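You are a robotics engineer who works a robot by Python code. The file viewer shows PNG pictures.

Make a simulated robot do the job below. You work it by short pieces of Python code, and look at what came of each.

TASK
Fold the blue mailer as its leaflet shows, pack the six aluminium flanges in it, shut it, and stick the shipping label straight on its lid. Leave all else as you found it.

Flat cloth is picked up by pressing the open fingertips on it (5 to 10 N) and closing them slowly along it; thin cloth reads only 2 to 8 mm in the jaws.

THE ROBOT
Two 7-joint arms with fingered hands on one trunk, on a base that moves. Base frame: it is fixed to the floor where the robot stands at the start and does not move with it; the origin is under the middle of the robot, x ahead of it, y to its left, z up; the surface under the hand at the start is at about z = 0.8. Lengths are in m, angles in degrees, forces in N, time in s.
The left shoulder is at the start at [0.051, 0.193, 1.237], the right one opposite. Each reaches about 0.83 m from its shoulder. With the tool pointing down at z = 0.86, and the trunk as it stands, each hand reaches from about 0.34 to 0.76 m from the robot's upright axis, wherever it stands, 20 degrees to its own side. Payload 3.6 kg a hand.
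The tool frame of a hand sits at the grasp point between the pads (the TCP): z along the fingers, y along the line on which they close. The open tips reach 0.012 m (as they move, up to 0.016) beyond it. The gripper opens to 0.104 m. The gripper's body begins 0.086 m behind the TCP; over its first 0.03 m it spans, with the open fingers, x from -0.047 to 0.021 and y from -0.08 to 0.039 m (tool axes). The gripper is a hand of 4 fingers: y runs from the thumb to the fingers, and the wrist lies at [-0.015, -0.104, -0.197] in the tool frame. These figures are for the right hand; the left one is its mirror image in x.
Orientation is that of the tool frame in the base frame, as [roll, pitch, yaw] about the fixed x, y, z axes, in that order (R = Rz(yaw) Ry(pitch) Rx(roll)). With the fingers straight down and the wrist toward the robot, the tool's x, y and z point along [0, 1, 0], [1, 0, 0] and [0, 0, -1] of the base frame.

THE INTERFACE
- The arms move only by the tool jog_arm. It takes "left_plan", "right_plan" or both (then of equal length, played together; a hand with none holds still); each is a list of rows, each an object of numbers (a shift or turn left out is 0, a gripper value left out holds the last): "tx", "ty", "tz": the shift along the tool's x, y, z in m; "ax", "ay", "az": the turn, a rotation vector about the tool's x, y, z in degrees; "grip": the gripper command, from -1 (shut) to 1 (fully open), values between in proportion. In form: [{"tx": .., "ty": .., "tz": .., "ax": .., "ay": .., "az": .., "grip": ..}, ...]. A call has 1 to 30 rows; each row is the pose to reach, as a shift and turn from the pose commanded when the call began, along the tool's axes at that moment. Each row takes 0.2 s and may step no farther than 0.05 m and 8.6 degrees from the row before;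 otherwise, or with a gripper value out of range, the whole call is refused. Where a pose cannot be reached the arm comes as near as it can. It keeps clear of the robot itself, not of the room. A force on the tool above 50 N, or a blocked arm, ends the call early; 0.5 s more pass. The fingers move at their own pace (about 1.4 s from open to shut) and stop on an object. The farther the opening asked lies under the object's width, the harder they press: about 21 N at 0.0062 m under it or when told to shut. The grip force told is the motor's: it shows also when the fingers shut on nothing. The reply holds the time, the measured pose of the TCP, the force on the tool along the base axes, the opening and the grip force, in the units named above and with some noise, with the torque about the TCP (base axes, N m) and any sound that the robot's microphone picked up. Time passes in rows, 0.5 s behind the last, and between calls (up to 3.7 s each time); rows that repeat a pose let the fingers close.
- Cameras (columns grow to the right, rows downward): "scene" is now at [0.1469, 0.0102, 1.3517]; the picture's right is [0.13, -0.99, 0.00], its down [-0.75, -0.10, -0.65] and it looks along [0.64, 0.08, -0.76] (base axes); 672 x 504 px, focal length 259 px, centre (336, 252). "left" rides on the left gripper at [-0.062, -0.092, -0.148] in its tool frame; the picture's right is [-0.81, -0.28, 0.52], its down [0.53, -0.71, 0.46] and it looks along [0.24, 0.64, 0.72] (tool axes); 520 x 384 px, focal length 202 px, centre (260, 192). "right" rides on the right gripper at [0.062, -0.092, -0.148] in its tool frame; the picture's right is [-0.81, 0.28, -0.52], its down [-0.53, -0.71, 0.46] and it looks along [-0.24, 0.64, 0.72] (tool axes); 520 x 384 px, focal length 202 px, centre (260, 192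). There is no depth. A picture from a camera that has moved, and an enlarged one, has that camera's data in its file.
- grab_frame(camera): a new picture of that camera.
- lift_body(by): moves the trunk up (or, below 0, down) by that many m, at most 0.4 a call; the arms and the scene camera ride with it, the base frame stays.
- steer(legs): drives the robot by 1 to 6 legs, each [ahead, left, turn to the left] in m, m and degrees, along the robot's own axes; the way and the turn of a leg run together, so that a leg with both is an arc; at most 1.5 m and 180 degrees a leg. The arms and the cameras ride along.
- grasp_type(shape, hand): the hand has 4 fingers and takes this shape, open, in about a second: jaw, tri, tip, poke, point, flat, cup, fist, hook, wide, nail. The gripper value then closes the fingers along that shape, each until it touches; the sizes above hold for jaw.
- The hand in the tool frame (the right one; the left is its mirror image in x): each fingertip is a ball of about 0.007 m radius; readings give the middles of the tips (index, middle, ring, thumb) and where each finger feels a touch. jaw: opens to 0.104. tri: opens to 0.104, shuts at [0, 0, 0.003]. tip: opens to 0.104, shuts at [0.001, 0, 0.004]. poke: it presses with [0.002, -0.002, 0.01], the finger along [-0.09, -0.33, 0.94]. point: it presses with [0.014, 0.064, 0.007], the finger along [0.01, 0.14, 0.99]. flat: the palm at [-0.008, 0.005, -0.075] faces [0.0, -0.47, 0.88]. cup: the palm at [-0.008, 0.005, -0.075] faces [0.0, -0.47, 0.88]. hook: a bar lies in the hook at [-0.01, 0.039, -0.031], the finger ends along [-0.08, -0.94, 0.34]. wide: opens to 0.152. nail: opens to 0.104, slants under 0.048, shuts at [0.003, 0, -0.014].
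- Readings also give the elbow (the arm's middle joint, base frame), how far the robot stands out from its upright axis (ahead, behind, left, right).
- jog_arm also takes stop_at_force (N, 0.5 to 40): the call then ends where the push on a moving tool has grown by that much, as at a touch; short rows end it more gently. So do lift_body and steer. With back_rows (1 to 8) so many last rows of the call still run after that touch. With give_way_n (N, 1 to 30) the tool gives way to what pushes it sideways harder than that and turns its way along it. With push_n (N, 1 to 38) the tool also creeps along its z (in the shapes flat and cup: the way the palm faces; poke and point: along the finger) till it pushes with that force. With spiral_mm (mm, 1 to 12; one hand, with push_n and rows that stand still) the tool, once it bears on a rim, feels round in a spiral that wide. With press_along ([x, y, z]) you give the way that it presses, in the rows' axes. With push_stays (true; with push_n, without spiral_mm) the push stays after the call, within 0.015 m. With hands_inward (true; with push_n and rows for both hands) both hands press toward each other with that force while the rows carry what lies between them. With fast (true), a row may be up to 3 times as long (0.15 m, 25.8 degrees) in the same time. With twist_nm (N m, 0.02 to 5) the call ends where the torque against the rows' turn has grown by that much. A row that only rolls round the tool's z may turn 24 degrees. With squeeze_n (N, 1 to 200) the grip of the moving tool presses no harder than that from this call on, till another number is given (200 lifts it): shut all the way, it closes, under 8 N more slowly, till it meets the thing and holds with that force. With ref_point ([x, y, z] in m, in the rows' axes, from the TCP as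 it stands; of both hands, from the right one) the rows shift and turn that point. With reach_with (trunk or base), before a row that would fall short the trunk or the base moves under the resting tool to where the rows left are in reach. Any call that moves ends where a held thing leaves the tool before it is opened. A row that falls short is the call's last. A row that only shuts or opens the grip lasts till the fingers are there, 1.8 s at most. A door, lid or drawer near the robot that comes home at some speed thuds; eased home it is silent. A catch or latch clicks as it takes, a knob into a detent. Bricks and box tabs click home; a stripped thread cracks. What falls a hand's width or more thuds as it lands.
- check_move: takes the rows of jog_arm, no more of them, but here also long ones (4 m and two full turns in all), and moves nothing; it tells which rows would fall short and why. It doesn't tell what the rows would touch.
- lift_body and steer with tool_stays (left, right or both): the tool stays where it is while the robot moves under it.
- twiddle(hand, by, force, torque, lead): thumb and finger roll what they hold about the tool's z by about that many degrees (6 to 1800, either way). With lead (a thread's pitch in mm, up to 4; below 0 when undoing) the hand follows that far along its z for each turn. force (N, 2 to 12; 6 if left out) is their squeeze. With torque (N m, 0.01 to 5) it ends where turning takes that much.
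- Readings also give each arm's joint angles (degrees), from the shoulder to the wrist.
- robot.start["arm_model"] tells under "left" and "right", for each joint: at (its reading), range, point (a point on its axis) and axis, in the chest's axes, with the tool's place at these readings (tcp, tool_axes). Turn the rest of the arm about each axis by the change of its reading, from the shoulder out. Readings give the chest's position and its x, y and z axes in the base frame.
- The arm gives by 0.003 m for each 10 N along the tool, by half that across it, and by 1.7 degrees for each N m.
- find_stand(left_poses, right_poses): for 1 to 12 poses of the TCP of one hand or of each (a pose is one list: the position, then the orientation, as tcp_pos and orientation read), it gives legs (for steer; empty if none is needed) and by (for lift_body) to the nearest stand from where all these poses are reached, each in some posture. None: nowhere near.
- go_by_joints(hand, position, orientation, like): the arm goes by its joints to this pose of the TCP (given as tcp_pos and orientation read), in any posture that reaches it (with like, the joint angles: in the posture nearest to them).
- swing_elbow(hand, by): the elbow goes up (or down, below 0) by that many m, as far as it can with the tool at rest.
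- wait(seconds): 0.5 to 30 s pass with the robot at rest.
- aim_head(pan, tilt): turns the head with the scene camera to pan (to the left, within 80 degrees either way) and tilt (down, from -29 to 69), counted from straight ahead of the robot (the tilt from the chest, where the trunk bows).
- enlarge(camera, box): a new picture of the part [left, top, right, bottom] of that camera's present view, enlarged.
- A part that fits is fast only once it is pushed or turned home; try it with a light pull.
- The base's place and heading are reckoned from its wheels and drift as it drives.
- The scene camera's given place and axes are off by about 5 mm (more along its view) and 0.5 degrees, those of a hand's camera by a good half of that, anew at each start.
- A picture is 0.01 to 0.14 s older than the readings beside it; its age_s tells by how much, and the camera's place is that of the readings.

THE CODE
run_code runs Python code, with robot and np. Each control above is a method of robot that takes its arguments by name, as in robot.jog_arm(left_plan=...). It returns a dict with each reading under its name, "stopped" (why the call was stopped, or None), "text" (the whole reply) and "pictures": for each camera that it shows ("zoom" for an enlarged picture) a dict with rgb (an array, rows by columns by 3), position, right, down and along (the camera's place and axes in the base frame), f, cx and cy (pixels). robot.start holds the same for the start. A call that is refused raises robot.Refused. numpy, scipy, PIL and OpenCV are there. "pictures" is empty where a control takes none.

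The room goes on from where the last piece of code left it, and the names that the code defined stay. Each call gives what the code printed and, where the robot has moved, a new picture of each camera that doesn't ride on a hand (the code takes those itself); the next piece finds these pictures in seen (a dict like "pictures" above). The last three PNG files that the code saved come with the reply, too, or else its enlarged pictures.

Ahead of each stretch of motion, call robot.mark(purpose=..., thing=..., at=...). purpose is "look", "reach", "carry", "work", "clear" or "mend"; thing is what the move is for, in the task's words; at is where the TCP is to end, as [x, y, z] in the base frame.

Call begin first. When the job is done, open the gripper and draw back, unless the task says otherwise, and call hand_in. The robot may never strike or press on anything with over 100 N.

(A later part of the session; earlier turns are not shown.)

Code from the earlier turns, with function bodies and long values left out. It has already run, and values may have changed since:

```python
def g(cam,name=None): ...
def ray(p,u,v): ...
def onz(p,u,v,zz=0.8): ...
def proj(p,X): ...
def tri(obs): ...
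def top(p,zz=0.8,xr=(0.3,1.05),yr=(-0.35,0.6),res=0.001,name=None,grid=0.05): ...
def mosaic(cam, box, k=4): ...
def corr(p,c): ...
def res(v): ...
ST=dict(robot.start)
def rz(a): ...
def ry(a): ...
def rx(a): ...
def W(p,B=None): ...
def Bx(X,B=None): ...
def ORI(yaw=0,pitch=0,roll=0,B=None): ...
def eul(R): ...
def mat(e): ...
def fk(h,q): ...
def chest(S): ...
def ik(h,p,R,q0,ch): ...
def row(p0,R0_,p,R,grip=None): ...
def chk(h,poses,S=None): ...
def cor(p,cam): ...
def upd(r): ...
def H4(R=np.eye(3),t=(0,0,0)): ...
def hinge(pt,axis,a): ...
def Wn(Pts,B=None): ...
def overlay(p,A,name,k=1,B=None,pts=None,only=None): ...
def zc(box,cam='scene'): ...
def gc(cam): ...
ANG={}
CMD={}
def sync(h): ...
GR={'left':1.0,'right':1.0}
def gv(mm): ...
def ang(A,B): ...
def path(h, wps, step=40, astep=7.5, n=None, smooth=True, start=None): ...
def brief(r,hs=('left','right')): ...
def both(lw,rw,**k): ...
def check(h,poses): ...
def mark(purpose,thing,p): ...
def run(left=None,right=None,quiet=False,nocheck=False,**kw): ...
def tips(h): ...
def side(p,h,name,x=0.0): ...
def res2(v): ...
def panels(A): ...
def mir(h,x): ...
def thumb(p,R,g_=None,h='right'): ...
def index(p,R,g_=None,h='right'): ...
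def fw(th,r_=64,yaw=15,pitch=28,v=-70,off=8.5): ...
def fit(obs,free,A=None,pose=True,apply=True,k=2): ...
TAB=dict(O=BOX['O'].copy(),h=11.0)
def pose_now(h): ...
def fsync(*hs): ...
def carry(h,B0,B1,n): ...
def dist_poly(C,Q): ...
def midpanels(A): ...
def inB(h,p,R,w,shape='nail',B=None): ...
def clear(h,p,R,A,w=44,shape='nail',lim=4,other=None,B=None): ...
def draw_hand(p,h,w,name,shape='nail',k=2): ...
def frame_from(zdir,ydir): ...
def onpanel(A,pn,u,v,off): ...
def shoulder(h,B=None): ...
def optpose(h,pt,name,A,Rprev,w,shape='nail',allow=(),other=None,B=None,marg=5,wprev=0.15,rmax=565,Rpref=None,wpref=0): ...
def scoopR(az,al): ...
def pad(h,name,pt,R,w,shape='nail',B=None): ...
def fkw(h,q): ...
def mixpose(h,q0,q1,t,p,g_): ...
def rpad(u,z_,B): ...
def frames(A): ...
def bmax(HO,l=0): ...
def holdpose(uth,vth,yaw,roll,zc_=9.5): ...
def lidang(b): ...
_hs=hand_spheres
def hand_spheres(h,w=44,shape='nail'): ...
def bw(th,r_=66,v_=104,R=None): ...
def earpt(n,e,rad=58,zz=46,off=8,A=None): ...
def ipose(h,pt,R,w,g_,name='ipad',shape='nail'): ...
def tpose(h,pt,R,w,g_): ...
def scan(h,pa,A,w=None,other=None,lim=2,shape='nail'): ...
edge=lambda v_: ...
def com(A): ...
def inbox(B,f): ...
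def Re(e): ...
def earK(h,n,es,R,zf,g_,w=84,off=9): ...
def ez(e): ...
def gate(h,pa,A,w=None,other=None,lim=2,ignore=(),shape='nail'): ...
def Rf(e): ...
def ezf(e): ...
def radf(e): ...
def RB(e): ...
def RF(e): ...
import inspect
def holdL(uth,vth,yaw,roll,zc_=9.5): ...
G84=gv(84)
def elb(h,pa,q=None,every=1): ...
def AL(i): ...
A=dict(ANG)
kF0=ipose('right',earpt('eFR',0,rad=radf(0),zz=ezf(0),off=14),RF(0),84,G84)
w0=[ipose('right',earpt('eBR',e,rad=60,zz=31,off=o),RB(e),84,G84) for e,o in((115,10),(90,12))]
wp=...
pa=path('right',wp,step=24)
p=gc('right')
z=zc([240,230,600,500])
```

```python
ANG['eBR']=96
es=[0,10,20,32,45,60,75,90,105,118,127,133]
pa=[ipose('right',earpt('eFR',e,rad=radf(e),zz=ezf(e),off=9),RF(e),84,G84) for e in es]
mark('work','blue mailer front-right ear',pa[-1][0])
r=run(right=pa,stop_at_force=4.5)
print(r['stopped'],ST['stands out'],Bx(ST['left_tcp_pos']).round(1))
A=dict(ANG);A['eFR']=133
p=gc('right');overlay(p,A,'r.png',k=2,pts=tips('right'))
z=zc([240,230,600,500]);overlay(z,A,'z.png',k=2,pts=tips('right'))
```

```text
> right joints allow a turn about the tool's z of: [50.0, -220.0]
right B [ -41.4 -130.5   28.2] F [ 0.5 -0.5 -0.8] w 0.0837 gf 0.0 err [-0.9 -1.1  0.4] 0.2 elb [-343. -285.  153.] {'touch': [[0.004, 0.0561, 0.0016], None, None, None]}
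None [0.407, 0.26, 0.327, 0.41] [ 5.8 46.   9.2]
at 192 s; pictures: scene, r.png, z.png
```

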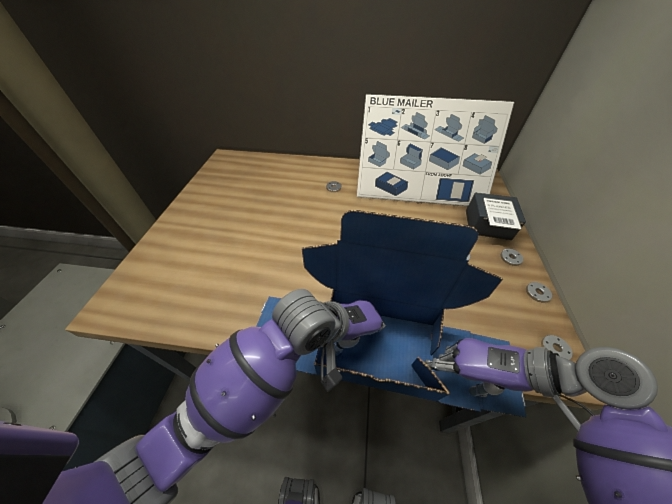

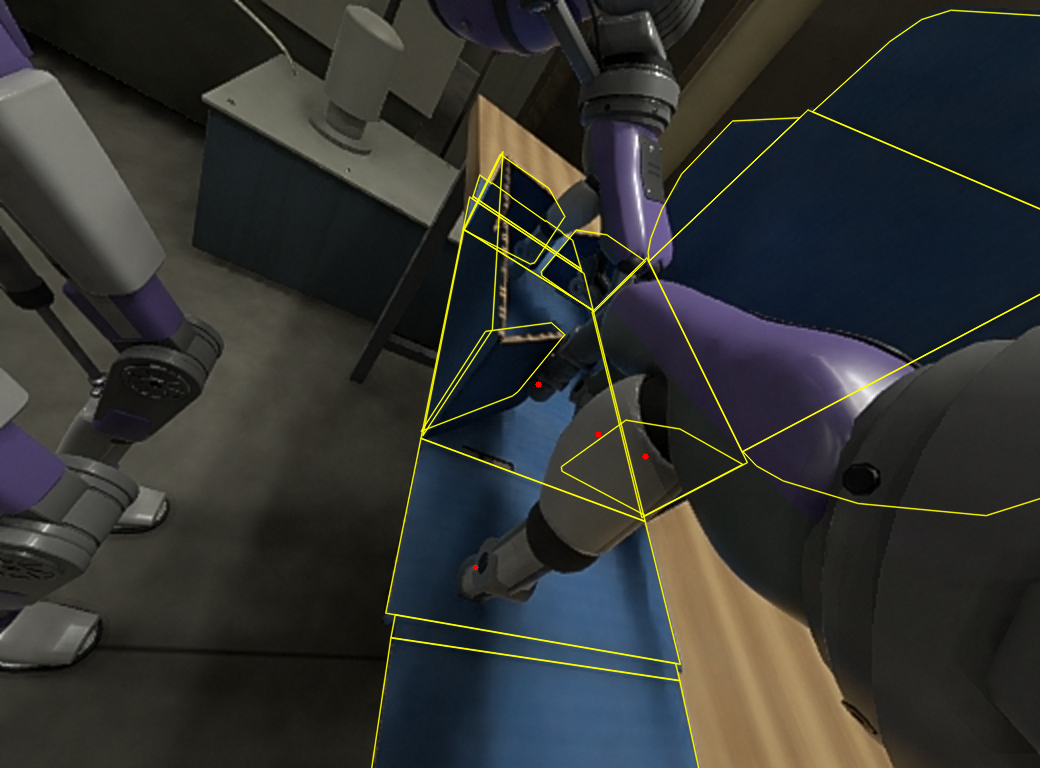

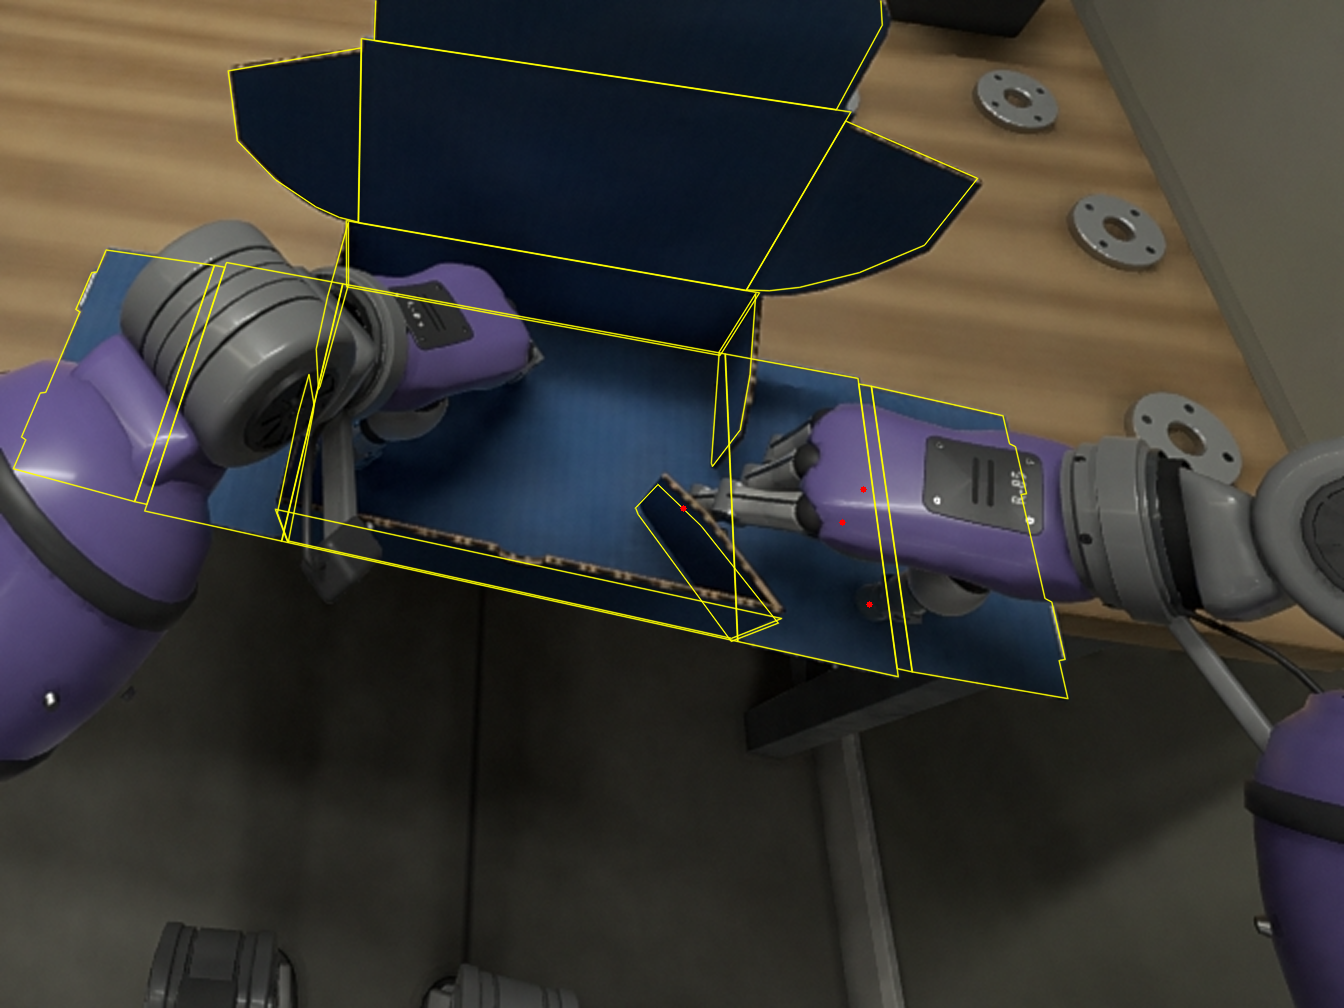

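```python
src=inspect.getsource(_hs) if 'def _hs' in inspect.getsource(_hs) else inspect.getsource(_hs).replace('def hand_spheres','def _hs')
src=src.replace("    def chain(","    if shape=='jaw': ip[0]=6.\n    def chain(")
exec(src)
def clear(h,p,R,A,w=44,shape='nail',lim=4,other=None,B=None):
    N,C,Rr=inB(h,p,R,w,shape,B);out={}
    for k,Q in midpanels(A).items():
        d=dist_poly(C,Q)-Rr-1
        for n in set(N[d<lim]): out[n+'/'+k]=int(round(d[N==n].min()))
    Ct=inB(h,p,R,w,shape,TAB)[1]
    a_=-121-Ct[:,0];b_=Ct[:,2]+2.3
    d=np.where((a_>0)&(b_>0),np.hypot(a_,b_),np.maximum(a_,b_))-Rr
    for n in set(N[d<lim]): out[n+'/table']=int(round(d[N==n].min()))
    d=Ct[:,1]+470-Rr
    for n in set(N[d<lim]): out[n+'/ROOM']=int(round(d[N==n].min()))
    if other is not None:
        d=np.linalg.norm(C[:,None]-other[1][None],axis=-1)-Rr[:,None]-other[2][None]
        if d.min()<25: i,j=np.unravel_index(d.argmin(),d.shape);out[N[i]+'/other '+other[0][j]]=int(d.min())
    return {str(k):v for k,v in out.items()}
ANG['eFR']=88;ANG['f']=87
def AS(s,th,ro,A=None):
    a=dict(A or ANG);a['s'+s]=th;a['r'+s]=ro/2;a['i'+s]=ro/2;return a
def sidept(s,th,ro,u,r,off=8.2):
    return onpanel(AS(s,th,ro),'i'+s,u,(1 if s=='L' else -1)*(199.5+r),off)
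oth=inB('left',*pose_now('left'),84)
KS=[(0,0,-52,38,(12,58,0),104),(15,0,-52,40,(16,56,0),104),(30,0,-51,43,(24,52,0),104),(45,0,-49,46,(35,46,0),104),(60,0,-46,48,(47,38,0),104),(75,0,-42,50,(60,29,0),104),(90,0,-36,50,(72,20,0),104),
    (90,20,-30,50,(81,17,0),100),(90,45,-24,50,(88,17,0),88),(90,70,-20,50,(90,21,0),72),(90,90,-20,50,(90,24,0),60)]
for th,ro,u,r_,o,w in KS:
    p,R,g_=ipose('right',sidept('R',th,ro,u,r_),ORI(*o),w,gv(w),shape='jaw')
    N,C,Rr=inB('right',p,R,w,'jaw')
    print(th,ro,'pad',C[N=='ipad'][0].round(),'th',C[N=='tpad'][0].round(),'wr',Bx(W(C[N=='wrist'][0]),TAB).round(),clear('right',p,R,AS('R',th,ro),w,'jaw',lim=4,other=oth))
```

```text
0 0 pad [ -52. -240.   -9.] th [-113. -258. -110.] wr [-390. -351.  -42.] {'idist/iR': -6, 'ipad/iR': 0, 'imid/iR': -6, 'ringpad/iR': -2, 'ring/iR': -3, 'mid/iR': -6, 'midpad/iR': 0}
15 0 pad [ -52. -240.   23.] th [-115. -263.  -75.] wr [-386. -368.   -1.] {'idist/iR': -7, 'ipad/iR': 0, 'imid/iR': -7, 'ring/iR': -2, 'mid/iR': -7}
30 0 pad [ -51. -232.   55.] th [-116. -266.  -38.] wr [-373. -395.   50.] {'imid/iR': -8, 'idist/iR': -8, 'ipad/iR': 0, 'mid/iR': -1}
45 0 pad [ -49. -215.   85.] th [-114. -267.   -0.] wr [-344. -421.  106.] {'idist/iR': -6, 'ipad/iR': 0, 'imid/iR': -6, 'iprox/iR': 0, 'mid/iR': 4, 'wrist/ROOM': -6}
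60 0 pad [ -46. -191.  109.] th [-107. -263.   36.] wr [-300. -433.  166.] {'imid/iR': -3, 'idist/iR': -3, 'ipad/iR': 0, 'wrist/ROOM': -18}
75 0 pad [ -42. -160.  126.] th [ -90. -253.   69.] wr [-241. -426.  221.] {'imid/iR': 0, 'idist/iR': 0, 'ipad/iR': 0, 'wrist/ROOM': -11}
90 0 pad [ -36. -126.  133.] th [ -66. -234.   93.] wr [-180. -395.  264.] {'imid/iR': 2, 'idist/iR': 2, 'ipad/iR': 0}
90 20 pad [ -30. -107.  133.] th [ -42. -216.   99.] wr [-136. -375.  276.] {'midpad/iR': 2, 'ipad/iR': 0}
90 45 pad [-24. -85. 123.] th [ -23. -184.   94.] wr [-102. -350.  270.] {'midpad/iR': 1, 'ipad/iR': 0}
90 70 pad [-20. -69. 106.] th [ -15. -150.   76.] wr [ -90. -336.  241.] {'midpad/iR': 1, 'ipad/iR': 0}
90 90 pad [-20. -62.  89.] th [ -15. -131.   59.] wr [ -90. -331.  215.] {'midpad/iR': 1, 'ipad/iR': 0}
at 192 s; pictures: none, as the robot has not moved
```

```python
def Aof(s,x,A=None): return AS(s,min(x,90),max(0,x-90),A)
FING=('ipad','idist','imid','iprox','mid','midpad','ring','ringpad')
def flapangle(h,s,p,R,w,x0,shape='jaw'):
    N,C,Rr=inB(h,p,R,w,shape);m=np.isin(N,FING)
    for x in np.arange(min(x0,270),-3,-1.0):
        Q=midpanels(Aof(s,x))
        ks=('s'+s,'r'+s,'i'+s) if x<120 else('i'+s,)
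        d=np.min([dist_poly(C[m],Q[k])-Rr[m]-1.2 for k in ks],0)
        if d.min()<0: return x,str(N[m][d.argmin()])
    return 0,'-'
def sim(h,s,pa,oth=None,x0=30,lim=4,every=1):
    x=x0-30
    for i,(p,R,g_) in enumerate(pa):
        w=(g_+1)*52;x,n=flapangle(h,s,p,R,w,x+30)
        N,C,Rr=inB(h,p,R,w,'jaw');c=clear(h,p,R,Aof(s,x),w,'jaw',lim=lim,other=oth)
        c={k:v_ for k,v_ in c.items() if not(k.split('/')[0] in FING and k.split('/')[1] in('s'+s,'r'+s,'i'+s))}
        if i%every==0 or c: print(i,x,n,'w',round(w),'pad',C[N=='ipad'][0].round(),'th',C[N=='tpad'][0].round(),'wr',Bx(W(C[N=='wrist'][0]),TAB).round(),c)
J=lambda pt,o,w:ipose('right',pt,ORI(*o),w,gv(w),shape='jaw')
K0=J((-54,-205,-26),(5,55,0),104)
KA=[J((-53,-205,5),(6,55,0),104),J((-52,-200,40),(9,53,0),104),J((-50,-188,72),(14,50,0),104),J((-48,-168,100),(24,44,0),104),J((-44,-146,121),(42,34,0),104),J(sidept('R',90,0,-38,49),(62,23,0),104)]
KB=[J(sidept('R',90,20,-30,50),(78,17,0),100),J(sidept('R',90,45,-24,50),(88,17,0),88),J(sidept('R',90,70,-20,50),(90,21,0),72),J(sidept('R',90,90,-20,50),(90,24,0),58)]
pa=path('right',KA+KB,start=K0,step=20)
sim('right','R',[K0]+pa,oth)
```

```text
0 -1.0 ring w 104 pad [ -54. -205.  -26.] th [-121. -216. -123.] wr [-396. -285.  -45.] {}
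1 10.0 imid w 104 pad [ -53. -205.   -7.] th [-121. -217. -104.] wr [-395. -288.  -26.] {}
2 22.0 imid w 104 pad [ -53. -204.   12.] th [-121. -217.  -85.] wr [-394. -292.   -5.] {}
3 32.0 imid w 104 pad [ -52. -202.   30.] th [-122. -217.  -65.] wr [-392. -297.   18.] {}
4 42.0 imid w 104 pad [ -52. -198.   48.] th [-122. -216.  -45.] wr [-390. -302.   42.] {}
5 51.0 imid w 104 pad [ -50. -191.   66.] th [-123. -213.  -26.] wr [-386. -307.   67.] {}
6 59.0 idist w 104 pad [ -49. -181.   83.] th [-124. -210.   -5.] wr [-378. -317.   96.] {}
7 67.0 idist w 104 pad [ -48. -169.   98.] th [-124. -207.   15.] wr [-366. -328.  126.] {}
8 72.0 idist w 104 pad [ -47. -161.  108.] th [-123. -209.   30.] wr [-350. -343.  151.] {}
9 76.0 idist w 104 pad [ -46. -153.  115.] th [-119. -212.   43.] wr [-330. -357.  174.] {}
10 80.0 ipad w 104 pad [ -44. -146.  121.] th [-114. -216.   55.] wr [-307. -370.  194.] {}
11 83.0 ipad w 104 pad [ -43. -139.  126.] th [-107. -219.   65.] wr [-283. -378.  214.] {}
12 86.0 ipad w 104 pad [ -41. -133.  129.] th [ -98. -222.   75.] wr [-256. -384.  232.] {}
13 89.0 ipad w 104 pad [ -39. -127.  132.] th [ -88. -225.   84.] wr [-227. -386.  249.] {}
14 95.0 ipad w 103 pad [ -36. -121.  133.] th [ -74. -224.   91.] wr [-198. -385.  261.] {}
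15 103.0 ipad w 101 pad [ -32. -113.  134.] th [ -58. -220.   97.] wr [-166. -379.  272.] {}
16 114.0 ipad w 97 pad [ -29. -103.  131.] th [ -41. -209.   99.] wr [-136. -369.  276.] {}
17 130.0 ipad w 90 pad [-24. -89. 125.] th [ -26. -189.   95.] wr [-108. -354.  271.] {}
18 145.0 ipad w 81 pad [-22. -77. 117.] th [ -19. -168.   87.] wr [ -96. -343.  258.] {}
19 162.0 ipad w 70 pad [-20. -68. 104.] th [ -15. -147.   74.] wr [ -90. -335.  238.] {}
20 179.0 ipad w 58 pad [-20. -62.  89.] th [ -15. -129.   60.] wr [ -90. -330.  215.] {'tpad/eFR': 4, 'tpad/sR': 3}
at 192 s; pictures: none, as the robot has not moved
```

```python
Kp=J((-104,-205,-24),(5,55,0),104)
w0=[ipose('right',earpt('eFR',e,rad=58,zz=32,off=o),RF(e),84,G84) for e,o in((112,10),(88,13))]
wp=w0+[ipose('right',(-50,-170,38),ORI(58,18,0),84,G84),ipose('right',(-96,-195,24),ORI(30,34,0),90,gv(90)),ipose('right',(-110,-203,-2),ORI(13,47,0),100,gv(100)),Kp]
pt=path('right',wp,step=28,astep=8)
print(len(pt));scan('right',pt[2:],ANG,lim=4);q=elb('right',pt+[K0]+pa,every=3)
print(check('right',pt+[K0]+pa))
```

```text
13
[-426. -330.  157.] [-140. -351.  200.] 0.0 [  4.  24.  15. 117.  74. -88. -70.]
[-511. -346.  199.] [-227. -402.  186.] 0.0 [-15.  26.  27. 120.  86. -71. -73.]
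[-596. -316.  255.] [-341. -390.  139.] 0.0 [-36.  20.  27. 119. 108. -46. -93.]
[-621. -258.  259.] [-423. -342.   65.] 0.0 [ -39.    9.   20.  108.  143.  -41. -133.]
[-577. -198.  201.] [-446. -282.  -43.] 0.0 [ -26.   -2.   18.   82.  164.  -60. -159.]
[-577. -203.  201.] [-394. -292.   -6.] 0.0 [ -25.   -1.   18.   94.  160.  -48. -153.]
[-606. -216.  231.] [-386. -307.   66.] 0.0 [ -33.    2.   20.  112.  148.  -39. -137.]
[-611. -260.  247.] [-351. -343.  151.] 0.0 [-36.   9.  26. 127. 116. -39. -98.]
[-564. -306.  215.] [-283. -378.  214.] 0.0 [-25.  17.  34. 132.  96. -60. -71.]
[-467. -332.  170.] [-198. -386.  261.] 0.0 [ -4.  23.  32. 130.  88. -87. -61.]
[-367. -317.  146.] [-108. -354.  272.] 0.0 [  16.   21.   20.  121.   82. -106.  -63.]
[-366. -294.  137.] [ -90. -330.  215.] 0.0 [  16.   17.   14.  113.   82. -101.  -72.]
right hand would fall short: row 30 (row 30: joint 1, 5 at its end (1 is at the shoulder); short by 0.012 m and 2.0 degrees; another posture of the arm reaches the last pose; with reach_with the robot looks for a place from which the rows are in reach)
at 192 s; pictures: scene
```

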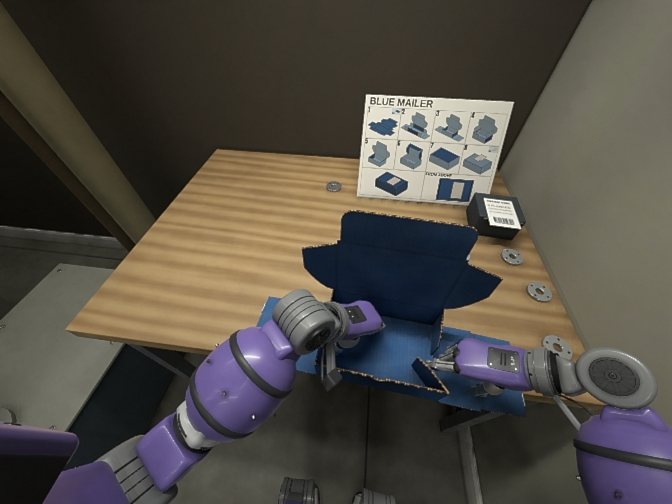

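```python
def mk(y0,p0,v0=-195):
    Kp=J((-100,v0-10,-30),(y0,p0,0),104);K0=J((-55,v0,-30),(y0,p0,0),104)
    KA=[J((-53,v0,3),(y0,p0,0),104),J((-50,v0+4,38),(y0,p0,0),104),J((-48,-181,70),(y0+1,p0-2,0),104),J((-46,-164,99),(y0+6,p0-7,0),104),J((-43,-144,121),(46,30,0),104),J(sidept('R',90,0,-38,49),(62,22,0),104)]
    wp=w0+[ipose('right',(-50,-168,38),ORI(60,16,0),84,G84),ipose('right',(-94,-190,24),ORI(42,28,0),90,gv(90)),ipose('right',(-106,v0-8,-4),ORI(y0+6,p0-8,0),100,gv(100)),Kp]
    return path('right',wp,step=28,astep=8),K0,path('right',KA+KB,start=K0,step=20)
for y0,p0 in((25,48),(25,42),(32,45)):
    pt,K0,pa=mk(y0,p0)
    print('==',y0,p0,check('right',pt+[K0]+pa))
    scan('right',pt[2:],ANG,lim=4)
    elb('right',pt+[K0]+pa,every=4)
    sim('right','R',[pt[-1],K0]+pa[:14],oth,every=2)
```

```text
== 25 48 every row is in reach
[-426. -330.  158.] [-141. -352.  200.] 0.0 [  4.  24.  15. 117.  74. -88. -70.]
[-559. -337.  229.] [-284. -404.  170.] 0.0 [-27.  24.  29. 121.  94. -60. -79.]
[-594. -275.  232.] [-413. -380.   32.] 0.0 [ -32.   12.   22.   96.  139.  -53. -130.]
[-570. -263.  205.] [-370. -362.   20.] 0.0 [ -25.   10.   20.   96.  142.  -50. -132.]
[-602. -274.  241.] [-357. -353.  109.] 0.0 [ -34.   12.   23.  118.  131.  -39. -114.]
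[-569. -326.  231.] [-284. -378.  216.] 0.0 [-28.  21.  32. 132.  97. -55. -70.]
[-436. -352.  171.] [-166. -379.  272.] 0.0 [  1.  27.  27. 128.  88. -91. -60.]
[-364. -319.  147.] [ -90. -336.  239.] 0.0 [  16.   22.   12.  116.   84. -100.  -68.]
0 0 - w 104 pad [-100. -205.  -30.] th [-170. -243. -118.] wr [-418. -368.  -18.] {}
1 1.0 ring w 104 pad [ -55. -195.  -30.] th [-125. -233. -118.] wr [-372. -362.  -18.] {'ringpad/table': 2}
2 10.0 imid w 104 pad [ -54. -195.  -11.] th [-124. -233.  -99.] wr [-371. -362.    1.] {'midpad/table': 4, 'ringpad/table': 1}
4 33.0 imid w 104 pad [ -51. -193.   27.] th [-121. -231.  -61.] wr [-368. -360.   39.] {}
6 52.0 idist w 104 pad [ -48. -183.   64.] th [-120. -223.  -22.] wr [-363. -353.   83.] {}
8 69.0 idist w 104 pad [ -46. -165.   96.] th [-120. -215.   18.] wr [-347. -353.  137.] {}
10 78.0 ipad w 104 pad [ -44. -150.  116.] th [-115. -219.   51.] wr [-308. -371.  193.] {}
12 85.0 ipad w 104 pad [ -41. -135.  128.] th [-100. -224.   76.] wr [-257. -383.  235.] {}
14 95.0 ipad w 103 pad [ -36. -121.  133.] th [ -75. -224.   92.] wr [-198. -384.  263.] {}
== 25 42 every row is in reach
[-426. -330.  157.] [-140. -351.  200.] 0.0 [  4.  24.  15. 117.  74. -88. -70.]
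[-550. -340.  223.] [-272. -404.  175.] 0.0 [-25.  25.  29. 121.  92. -62. -77.]
[-604. -278.  245.] [-408. -377.   56.] 0.0 [ -35.   13.   22.  102.  133.  -47. -124.]
[-583. -268.  218.] [-368. -361.   48.] 0.0 [ -29.   11.   21.  103.  135.  -43. -124.]
[-609. -285.  254.] [-351. -351.  142.] 0.0 [ -37.   14.   24.  124.  118.  -34. -100.]
[-551. -336.  221.] [-265. -382.  230.] 0.0 [-24.  24.  33. 133.  94. -61. -66.]
[-407. -350.  164.] [-140. -371.  276.] 0.0 [  8.  27.  23. 125.  87. -96. -60.]
[-370. -314.  145.] [ -90. -330.  215.] 0.0 [ 15.  21.  11. 113.  85. -97. -71.]
0 0 - w 104 pad [-100. -205.  -30.] th [-178. -247. -109.] wr [-415. -368.    9.] {}
1 3.0 ring w 104 pad [ -55. -195.  -30.] th [-133. -237. -109.] wr [-370. -361.    9.] {'ringpad/table': 1}
2 13.0 imid w 104 pad [ -54. -195.  -10.] th [-132. -237.  -89.] wr [-368. -361.   29.] {'midpad/table': 4, 'ringpad/table': 0}
4 36.0 imid w 104 pad [ -51. -192.   29.] th [-128. -234.  -50.] wr [-365. -358.   68.] {}
6 54.0 idist w 104 pad [ -48. -182.   66.] th [-128. -226.  -10.] wr [-359. -351.  113.] {}
8 70.0 idist w 104 pad [ -46. -164.   99.] th [-127. -218.   32.] wr [-339. -351.  169.] {}
10 81.0 ipad w 104 pad [ -43. -145.  120.] th [-112. -221.   61.] wr [-292. -375.  210.] {}
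12 88.0 ipad w 104 pad [ -40. -130.  131.] th [ -92. -225.   84.] wr [-235. -384.  248.] {}
14 102.0 ipad w 101 pad [ -33. -114.  134.] th [ -61. -221.   97.] wr [-172. -380.  271.] {}
== 32 45 every row is in reach
[-426. -330.  157.] [-140. -350.  200.] 0.0 [  4.  24.  15. 117.  74. -88. -70.]
[-550. -340.  223.] [-271. -403.  176.] 0.0 [-25.  25.  29. 121.  92. -62. -77.]
[-585. -292.  229.] [-394. -404.   43.] 0.0 [ -30.   15.   24.   96.  132.  -57. -124.]
[-563. -282.  204.] [-354. -389.   34.] 0.0 [ -24.   14.   22.   96.  134.  -53. -123.]
[-591. -296.  237.] [-338. -379.  123.] 0.0 [ -32.   16.   26.  117.  123.  -45. -104.]
[-545. -339.  218.] [-259. -382.  235.] 0.0 [-23.  24.  33. 133.  94. -63. -65.]
[-403. -349.  164.] [-137. -370.  276.] 0.0 [  8.  27.  22. 125.  87. -97. -60.]
[-370. -315.  145.] [ -90. -330.  215.] 0.0 [ 15.  21.  11. 113.  85. -97. -71.]
0 0 - w 104 pad [-100. -205.  -30.] th [-169. -254. -114.] wr [-401. -395.   -4.] {}
1 3.0 ring w 104 pad [ -55. -195.  -30.] th [-124. -244. -114.] wr [-356. -389.   -4.] {'midpad/table': 3, 'ringpad/table': -2}
2 11.0 ring w 104 pad [ -54. -195.  -11.] th [-122. -244.  -94.] wr [-355. -389.   15.] {'midpad/table': 2, 'ringpad/table': -3}
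4 33.0 imid w 104 pad [ -51. -193.   28.] th [-119. -241.  -56.] wr [-351. -387.   53.] {}
6 52.0 idist w 104 pad [ -48. -183.   64.] th [-118. -234.  -17.] wr [-346. -380.   97.] {}
8 68.0 idist w 104 pad [ -46. -166.   96.] th [-117. -226.   23.] wr [-327. -378.  151.] {}
10 82.0 ipad w 104 pad [ -43. -142.  122.] th [-110. -222.   64.] wr [-285. -377.  216.] {}
12 88.0 ipad w 104 pad [ -39. -128.  132.] th [ -89. -225.   85.] wr [-229. -384.  251.] {}
14 103.0 ipad w 101 pad [ -32. -113.  134.] th [ -58. -220.   97.] wr [-167. -379.  272.] {}
at 192 s; pictures: scene
```

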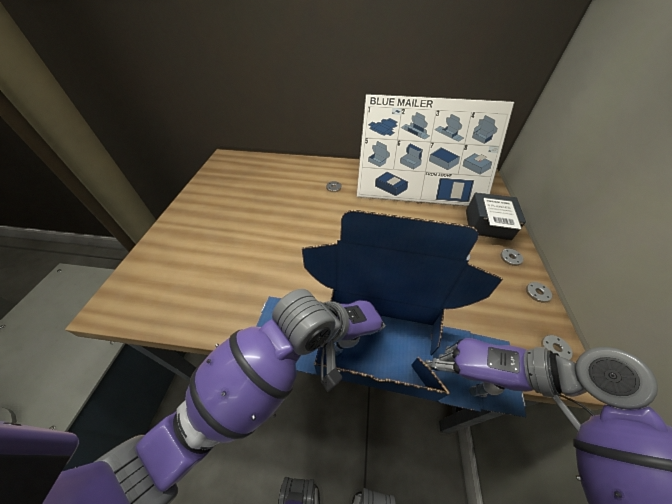

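```python
pt,K0,pa=mk(25,48)
Kp=J((-106,-205,-32),(25,48,0),104)
wp=w0+[ipose('right',(-50,-168,38),ORI(60,16,0),84,G84),ipose('right',(-95,-188,24),ORI(42,28,0),90,gv(90)),ipose('right',(-108,-201,-4),ORI(31,40,0),100,gv(100)),Kp]
pt=path('right',wp,step=28,astep=8);gate('right',pt[2:],ANG,lim=3);print(clear('right',Kp[0],Kp[1],ANG,104,'jaw',lim=20))
mark('reach','blue mailer right side wall',Kp[0])
r=run(right=pt)
r=upd(robot.grasp_type(shape='jaw',hand='right'));GR['right']=1.0
print(ST['right_joint angles'],ST['stands out'],ST['right_fingertips'],ST['left_contact_force'],Bx(tips('right')).round())
p=gc('right');overlay(p,ANG,'r.png',k=2,pts=tips('right'))
z=zc([240,230,600,500]);overlay(z,ANG,'z.png',k=2,pts=tips('right'))
```

```text
{}
  > right joints allow a turn about the tool's z of: [0.0, -90.0]
right B [-139.4 -227.3  -74.4] F [-0.9 -0.6  0.1] w 0.1039 gf 0.1 err [ 1.1  0.3 -0. ] 0.6 elb [-469. -178.  183.] {}
[-19.7, -1.7, 35.5, 83.3, 127.7, -69.9, -129.7] [0.407, 0.26, 0.327, 0.423] [[0.0055, 0.059, 0.0016], [-0.0117, 0.0534, 0.0041], [-0.0267, 0.0509, 0.0019], [-0.0001, -0.0599, 0.001]] [-1.3, -1.6, 30.4] [[-105. -205.  -32.]
 [-100. -222.  -38.]
 [ -96. -237.  -38.]
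 [-176. -244. -120.]]
at 195 s; pictures: scene, r.png, z.png
```

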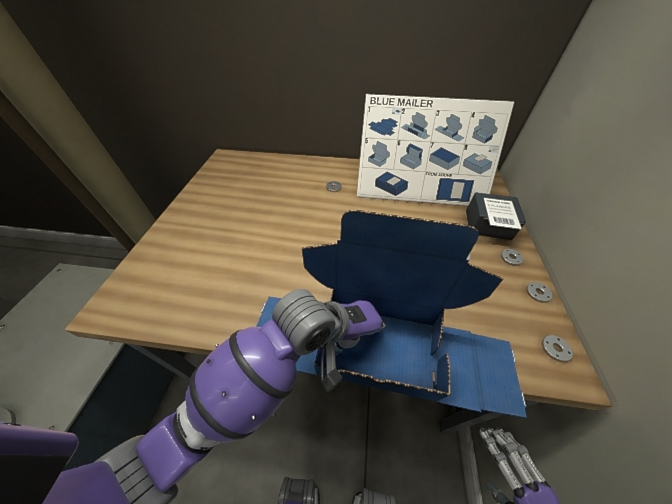

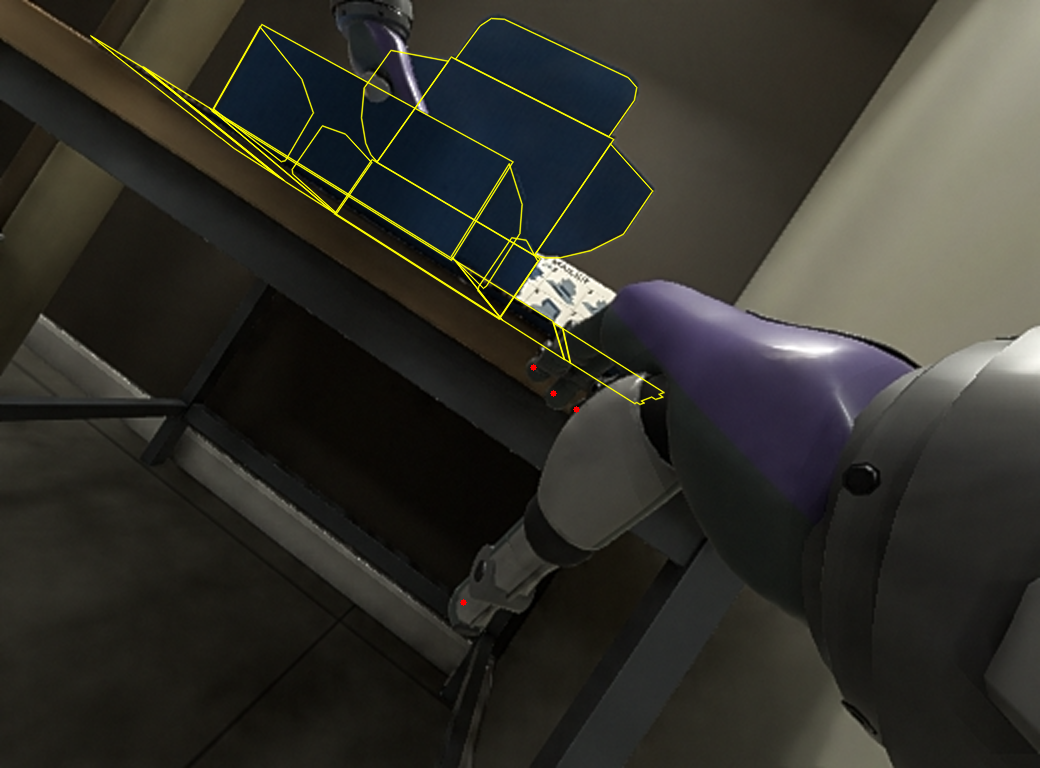

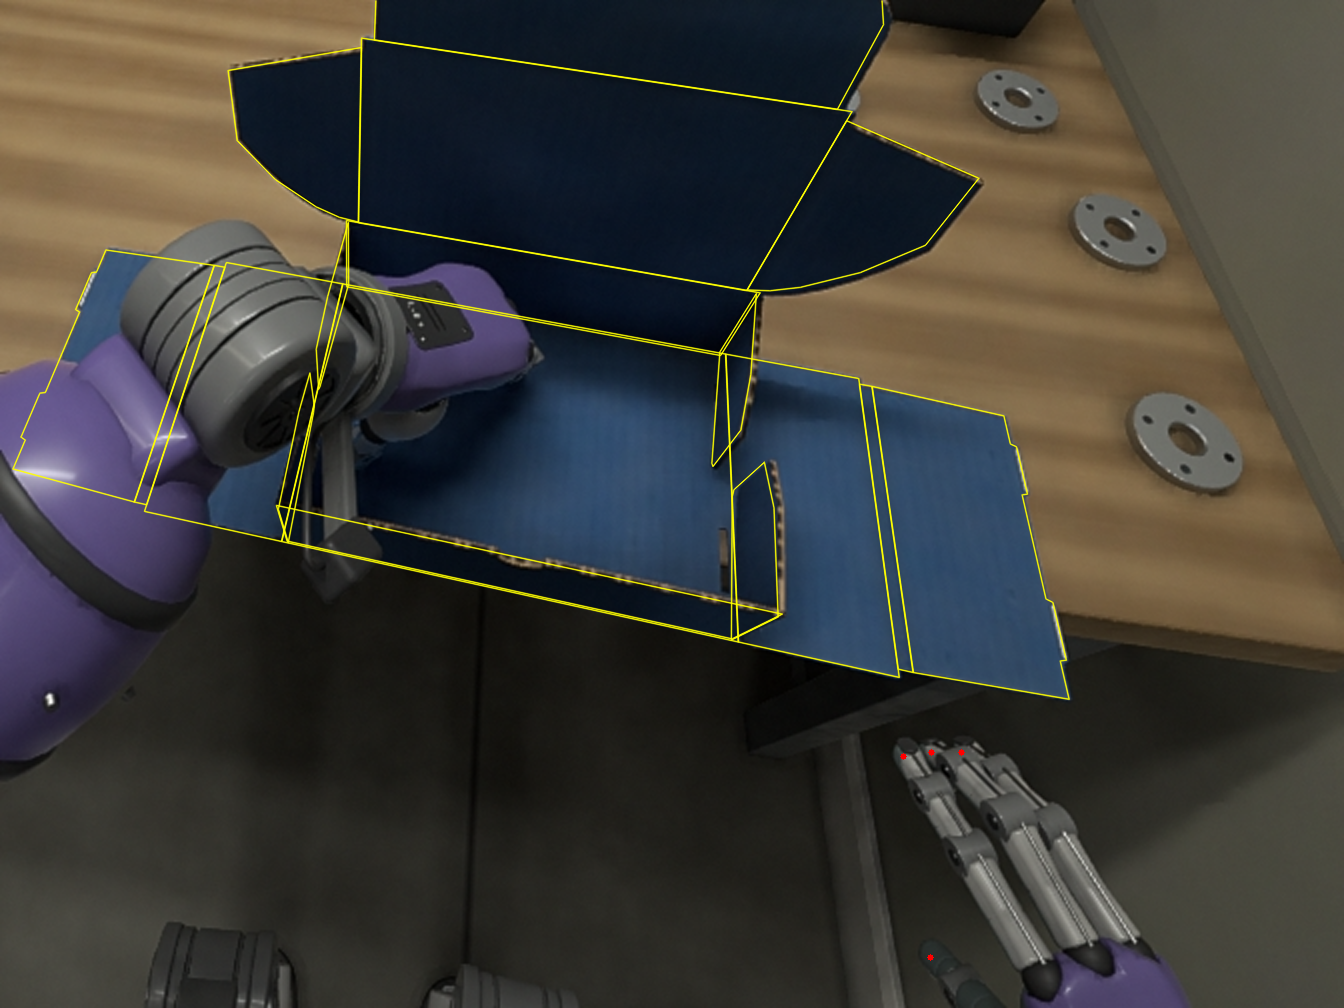

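```python
ANG['eFR']=86
fsync('right')
y0,p0,v0=25,48,-195
K0=J((-60,v0,-33),(y0,p0,0),104)
KA=[J((-57,v0,-8),(y0,p0,0),104),J((-52,v0,15),(y0,p0,0),104),J((-50,v0+4,40),(y0,p0,0),104),J((-48,-181,70),(y0+1,p0-2,0),104),J((-46,-164,99),(y0+6,p0-7,0),104),J((-43,-144,121),(46,30,0),104),J(sidept('R',90,0,-38,49),(62,22,0),104)]
pa0=path('right',[K0],step=25);gate('right',pa0,ANG,104,lim=1,shape='jaw')
pa=path('right',KA,start=K0,step=20)
mark('work','blue mailer right side wall',pa[-1][0])
r=run(right=pa0+pa,stop_at_force=7)
print(r['stopped'],ST['right_joint angles'],ST['stands out'],ST['left_contact_force'],Bx(ST['left_tcp_pos']).round(1),Bx(tips('right')).round())
A=AS('R',90,0)
p=gc('right');overlay(p,A,'r.png',k=2,pts=tips('right'))
z=zc([240,190,600,460]);overlay(z,A,'z.png',k=2,pts=tips('right'))
```

```text
STOPPED: stopped in row 14 (right hand): the arm was blocked; the commanded pose is now the measured one
  > right joints allow a turn about the tool's z of: [40.0, -180.0]
  > the right forearm leant on something, up to 31 N
  > stops so far: 1
  > stopped in row 14 (right hand): the arm was blocked; the commanded pose is now the measured one
right B [ -62.2 -179.   107.8] F [ 0.  -0.4 -0.5] w 0.1001 gf 0.0 err [0. 0. 0.] 0.0 elb [-406. -422.  311.] {'touch': [[0.0091, 0.053, 0.01], [-0.0072, 0.0651, 0.0047], None, None]}
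stopped in row 14 (right hand): the arm was blocked; the commanded pose is now the measured one [-35.3, 51.5, 28.6, 131.9, 106.5, -41.1, -67.8] [0.408, 0.26, 0.327, 0.519] [-0.5, -0.5, 4.6] [ 6.2 47.1 10.7] [[ -43. -137.  122.]
 [ -24. -137.  128.]
 [ -12. -145.  132.]
 [ -90. -226.   83.]]
at 206 s; pictures: scene, r.png, z.png
```

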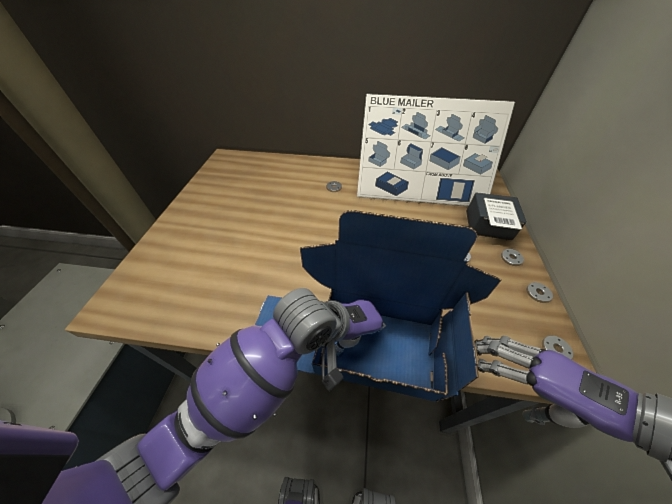

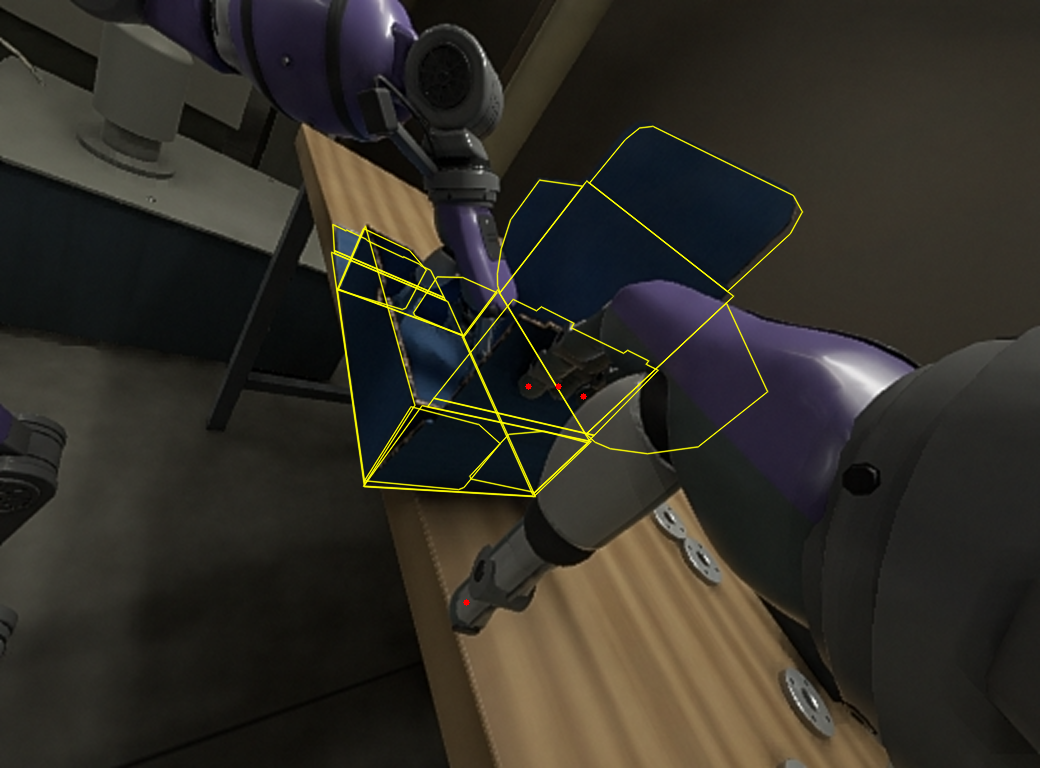

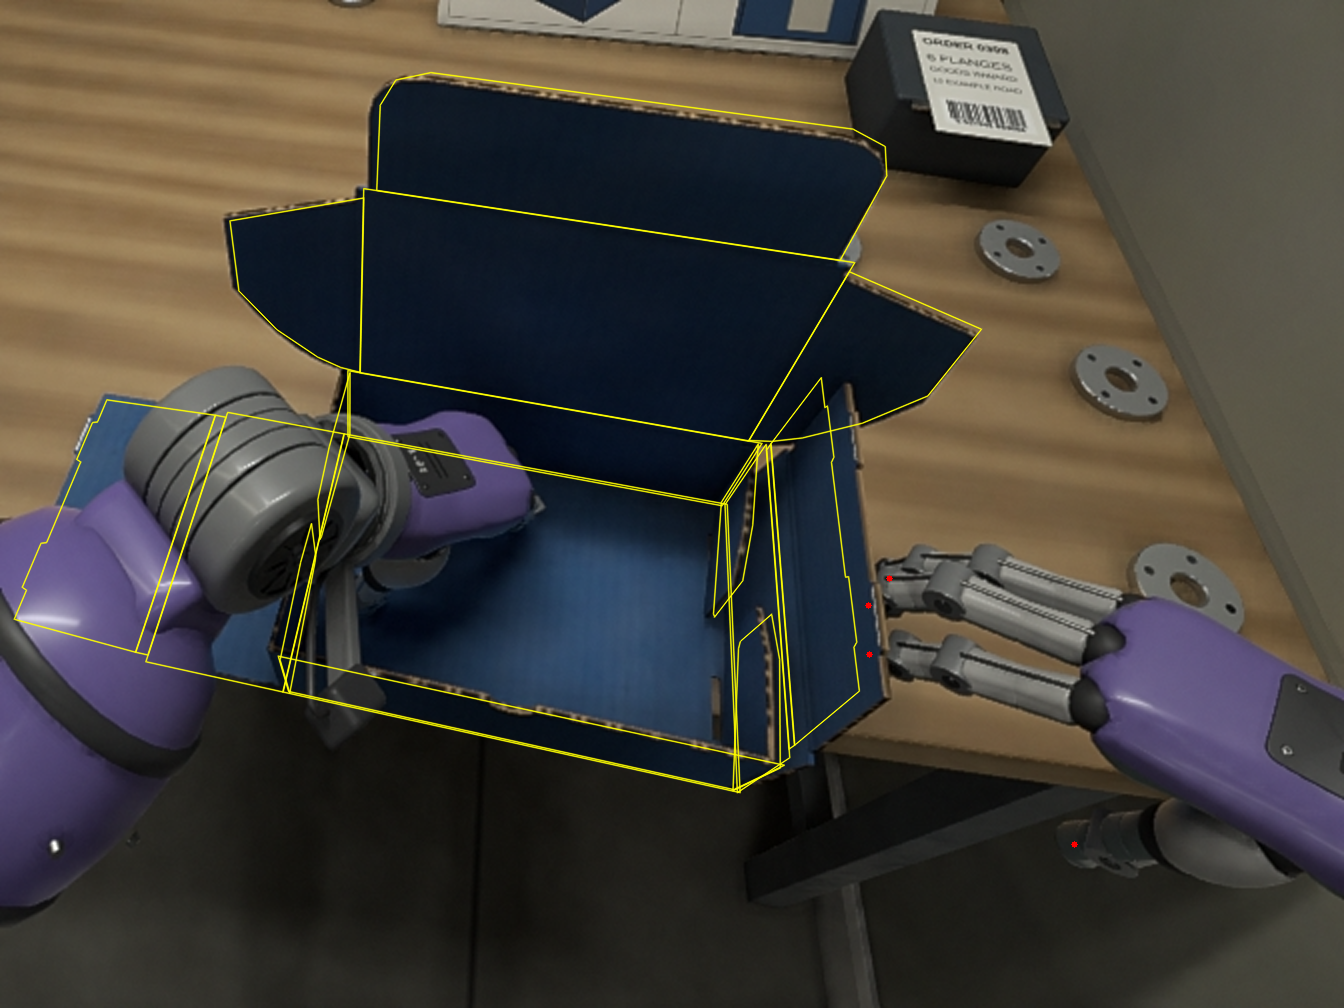

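```python
mark('mend','right elbow away from the wall',ST['right_tcp_pos'])
r=upd(robot.swing_elbow(hand='right',by=-0.13));print([l for l in r['text'].split('\n') if 'lean' in l or 'stop' in l])
print(Bx(ST['right_elbow'],TAB).round(),ST['right_joint angles'],ST['stands out'],Bx(ST['right_tcp_pos']).round(),ST['left_contact_force'])
fsync('left','right')
mark('work','blue mailer (hold the base down)',CMD['left'][0])
r=run(left=[(CMD['left'][0].copy(),CMD['left'][1],G84)]*3,push_n=30,push_stays=True)
z=zc([240,190,600,460]);overlay(z,None,'z.png',k=2);ZZ=z
p=gc('right');overlay(p,None,'r.png',k=2);PR=p
```

```text
['the right forearm leant on something, up to 12 N', 'stops so far: 1']
[-508. -326.  184.] [-13.1, 21.4, 34.1, 131.8, 89.5, -77.9, -62.1] [0.408, 0.26, 0.326, 0.458] [ -63. -179.  110.] [-0.5, 0.1, 4.8]
  > left joints allow a turn about the tool's z of: [220.0, -30.0]
  > stops so far: 1
left B [ 7.8 44.7  9. ] F [-3.3  0.  28.5] w 0.0827 gf 0.9 err [-0.8 -0.2  8.6] 0.0 elb [-284.  293.  133.] {'mean force': [-2.52, 0.07, 21.79], 'touch': [[-0.0015, 0.0511, 0.0117], None, None, [-0.003, -0.0604, 0.0092]]}
at 209 s; pictures: scene, z.png, r.png
```

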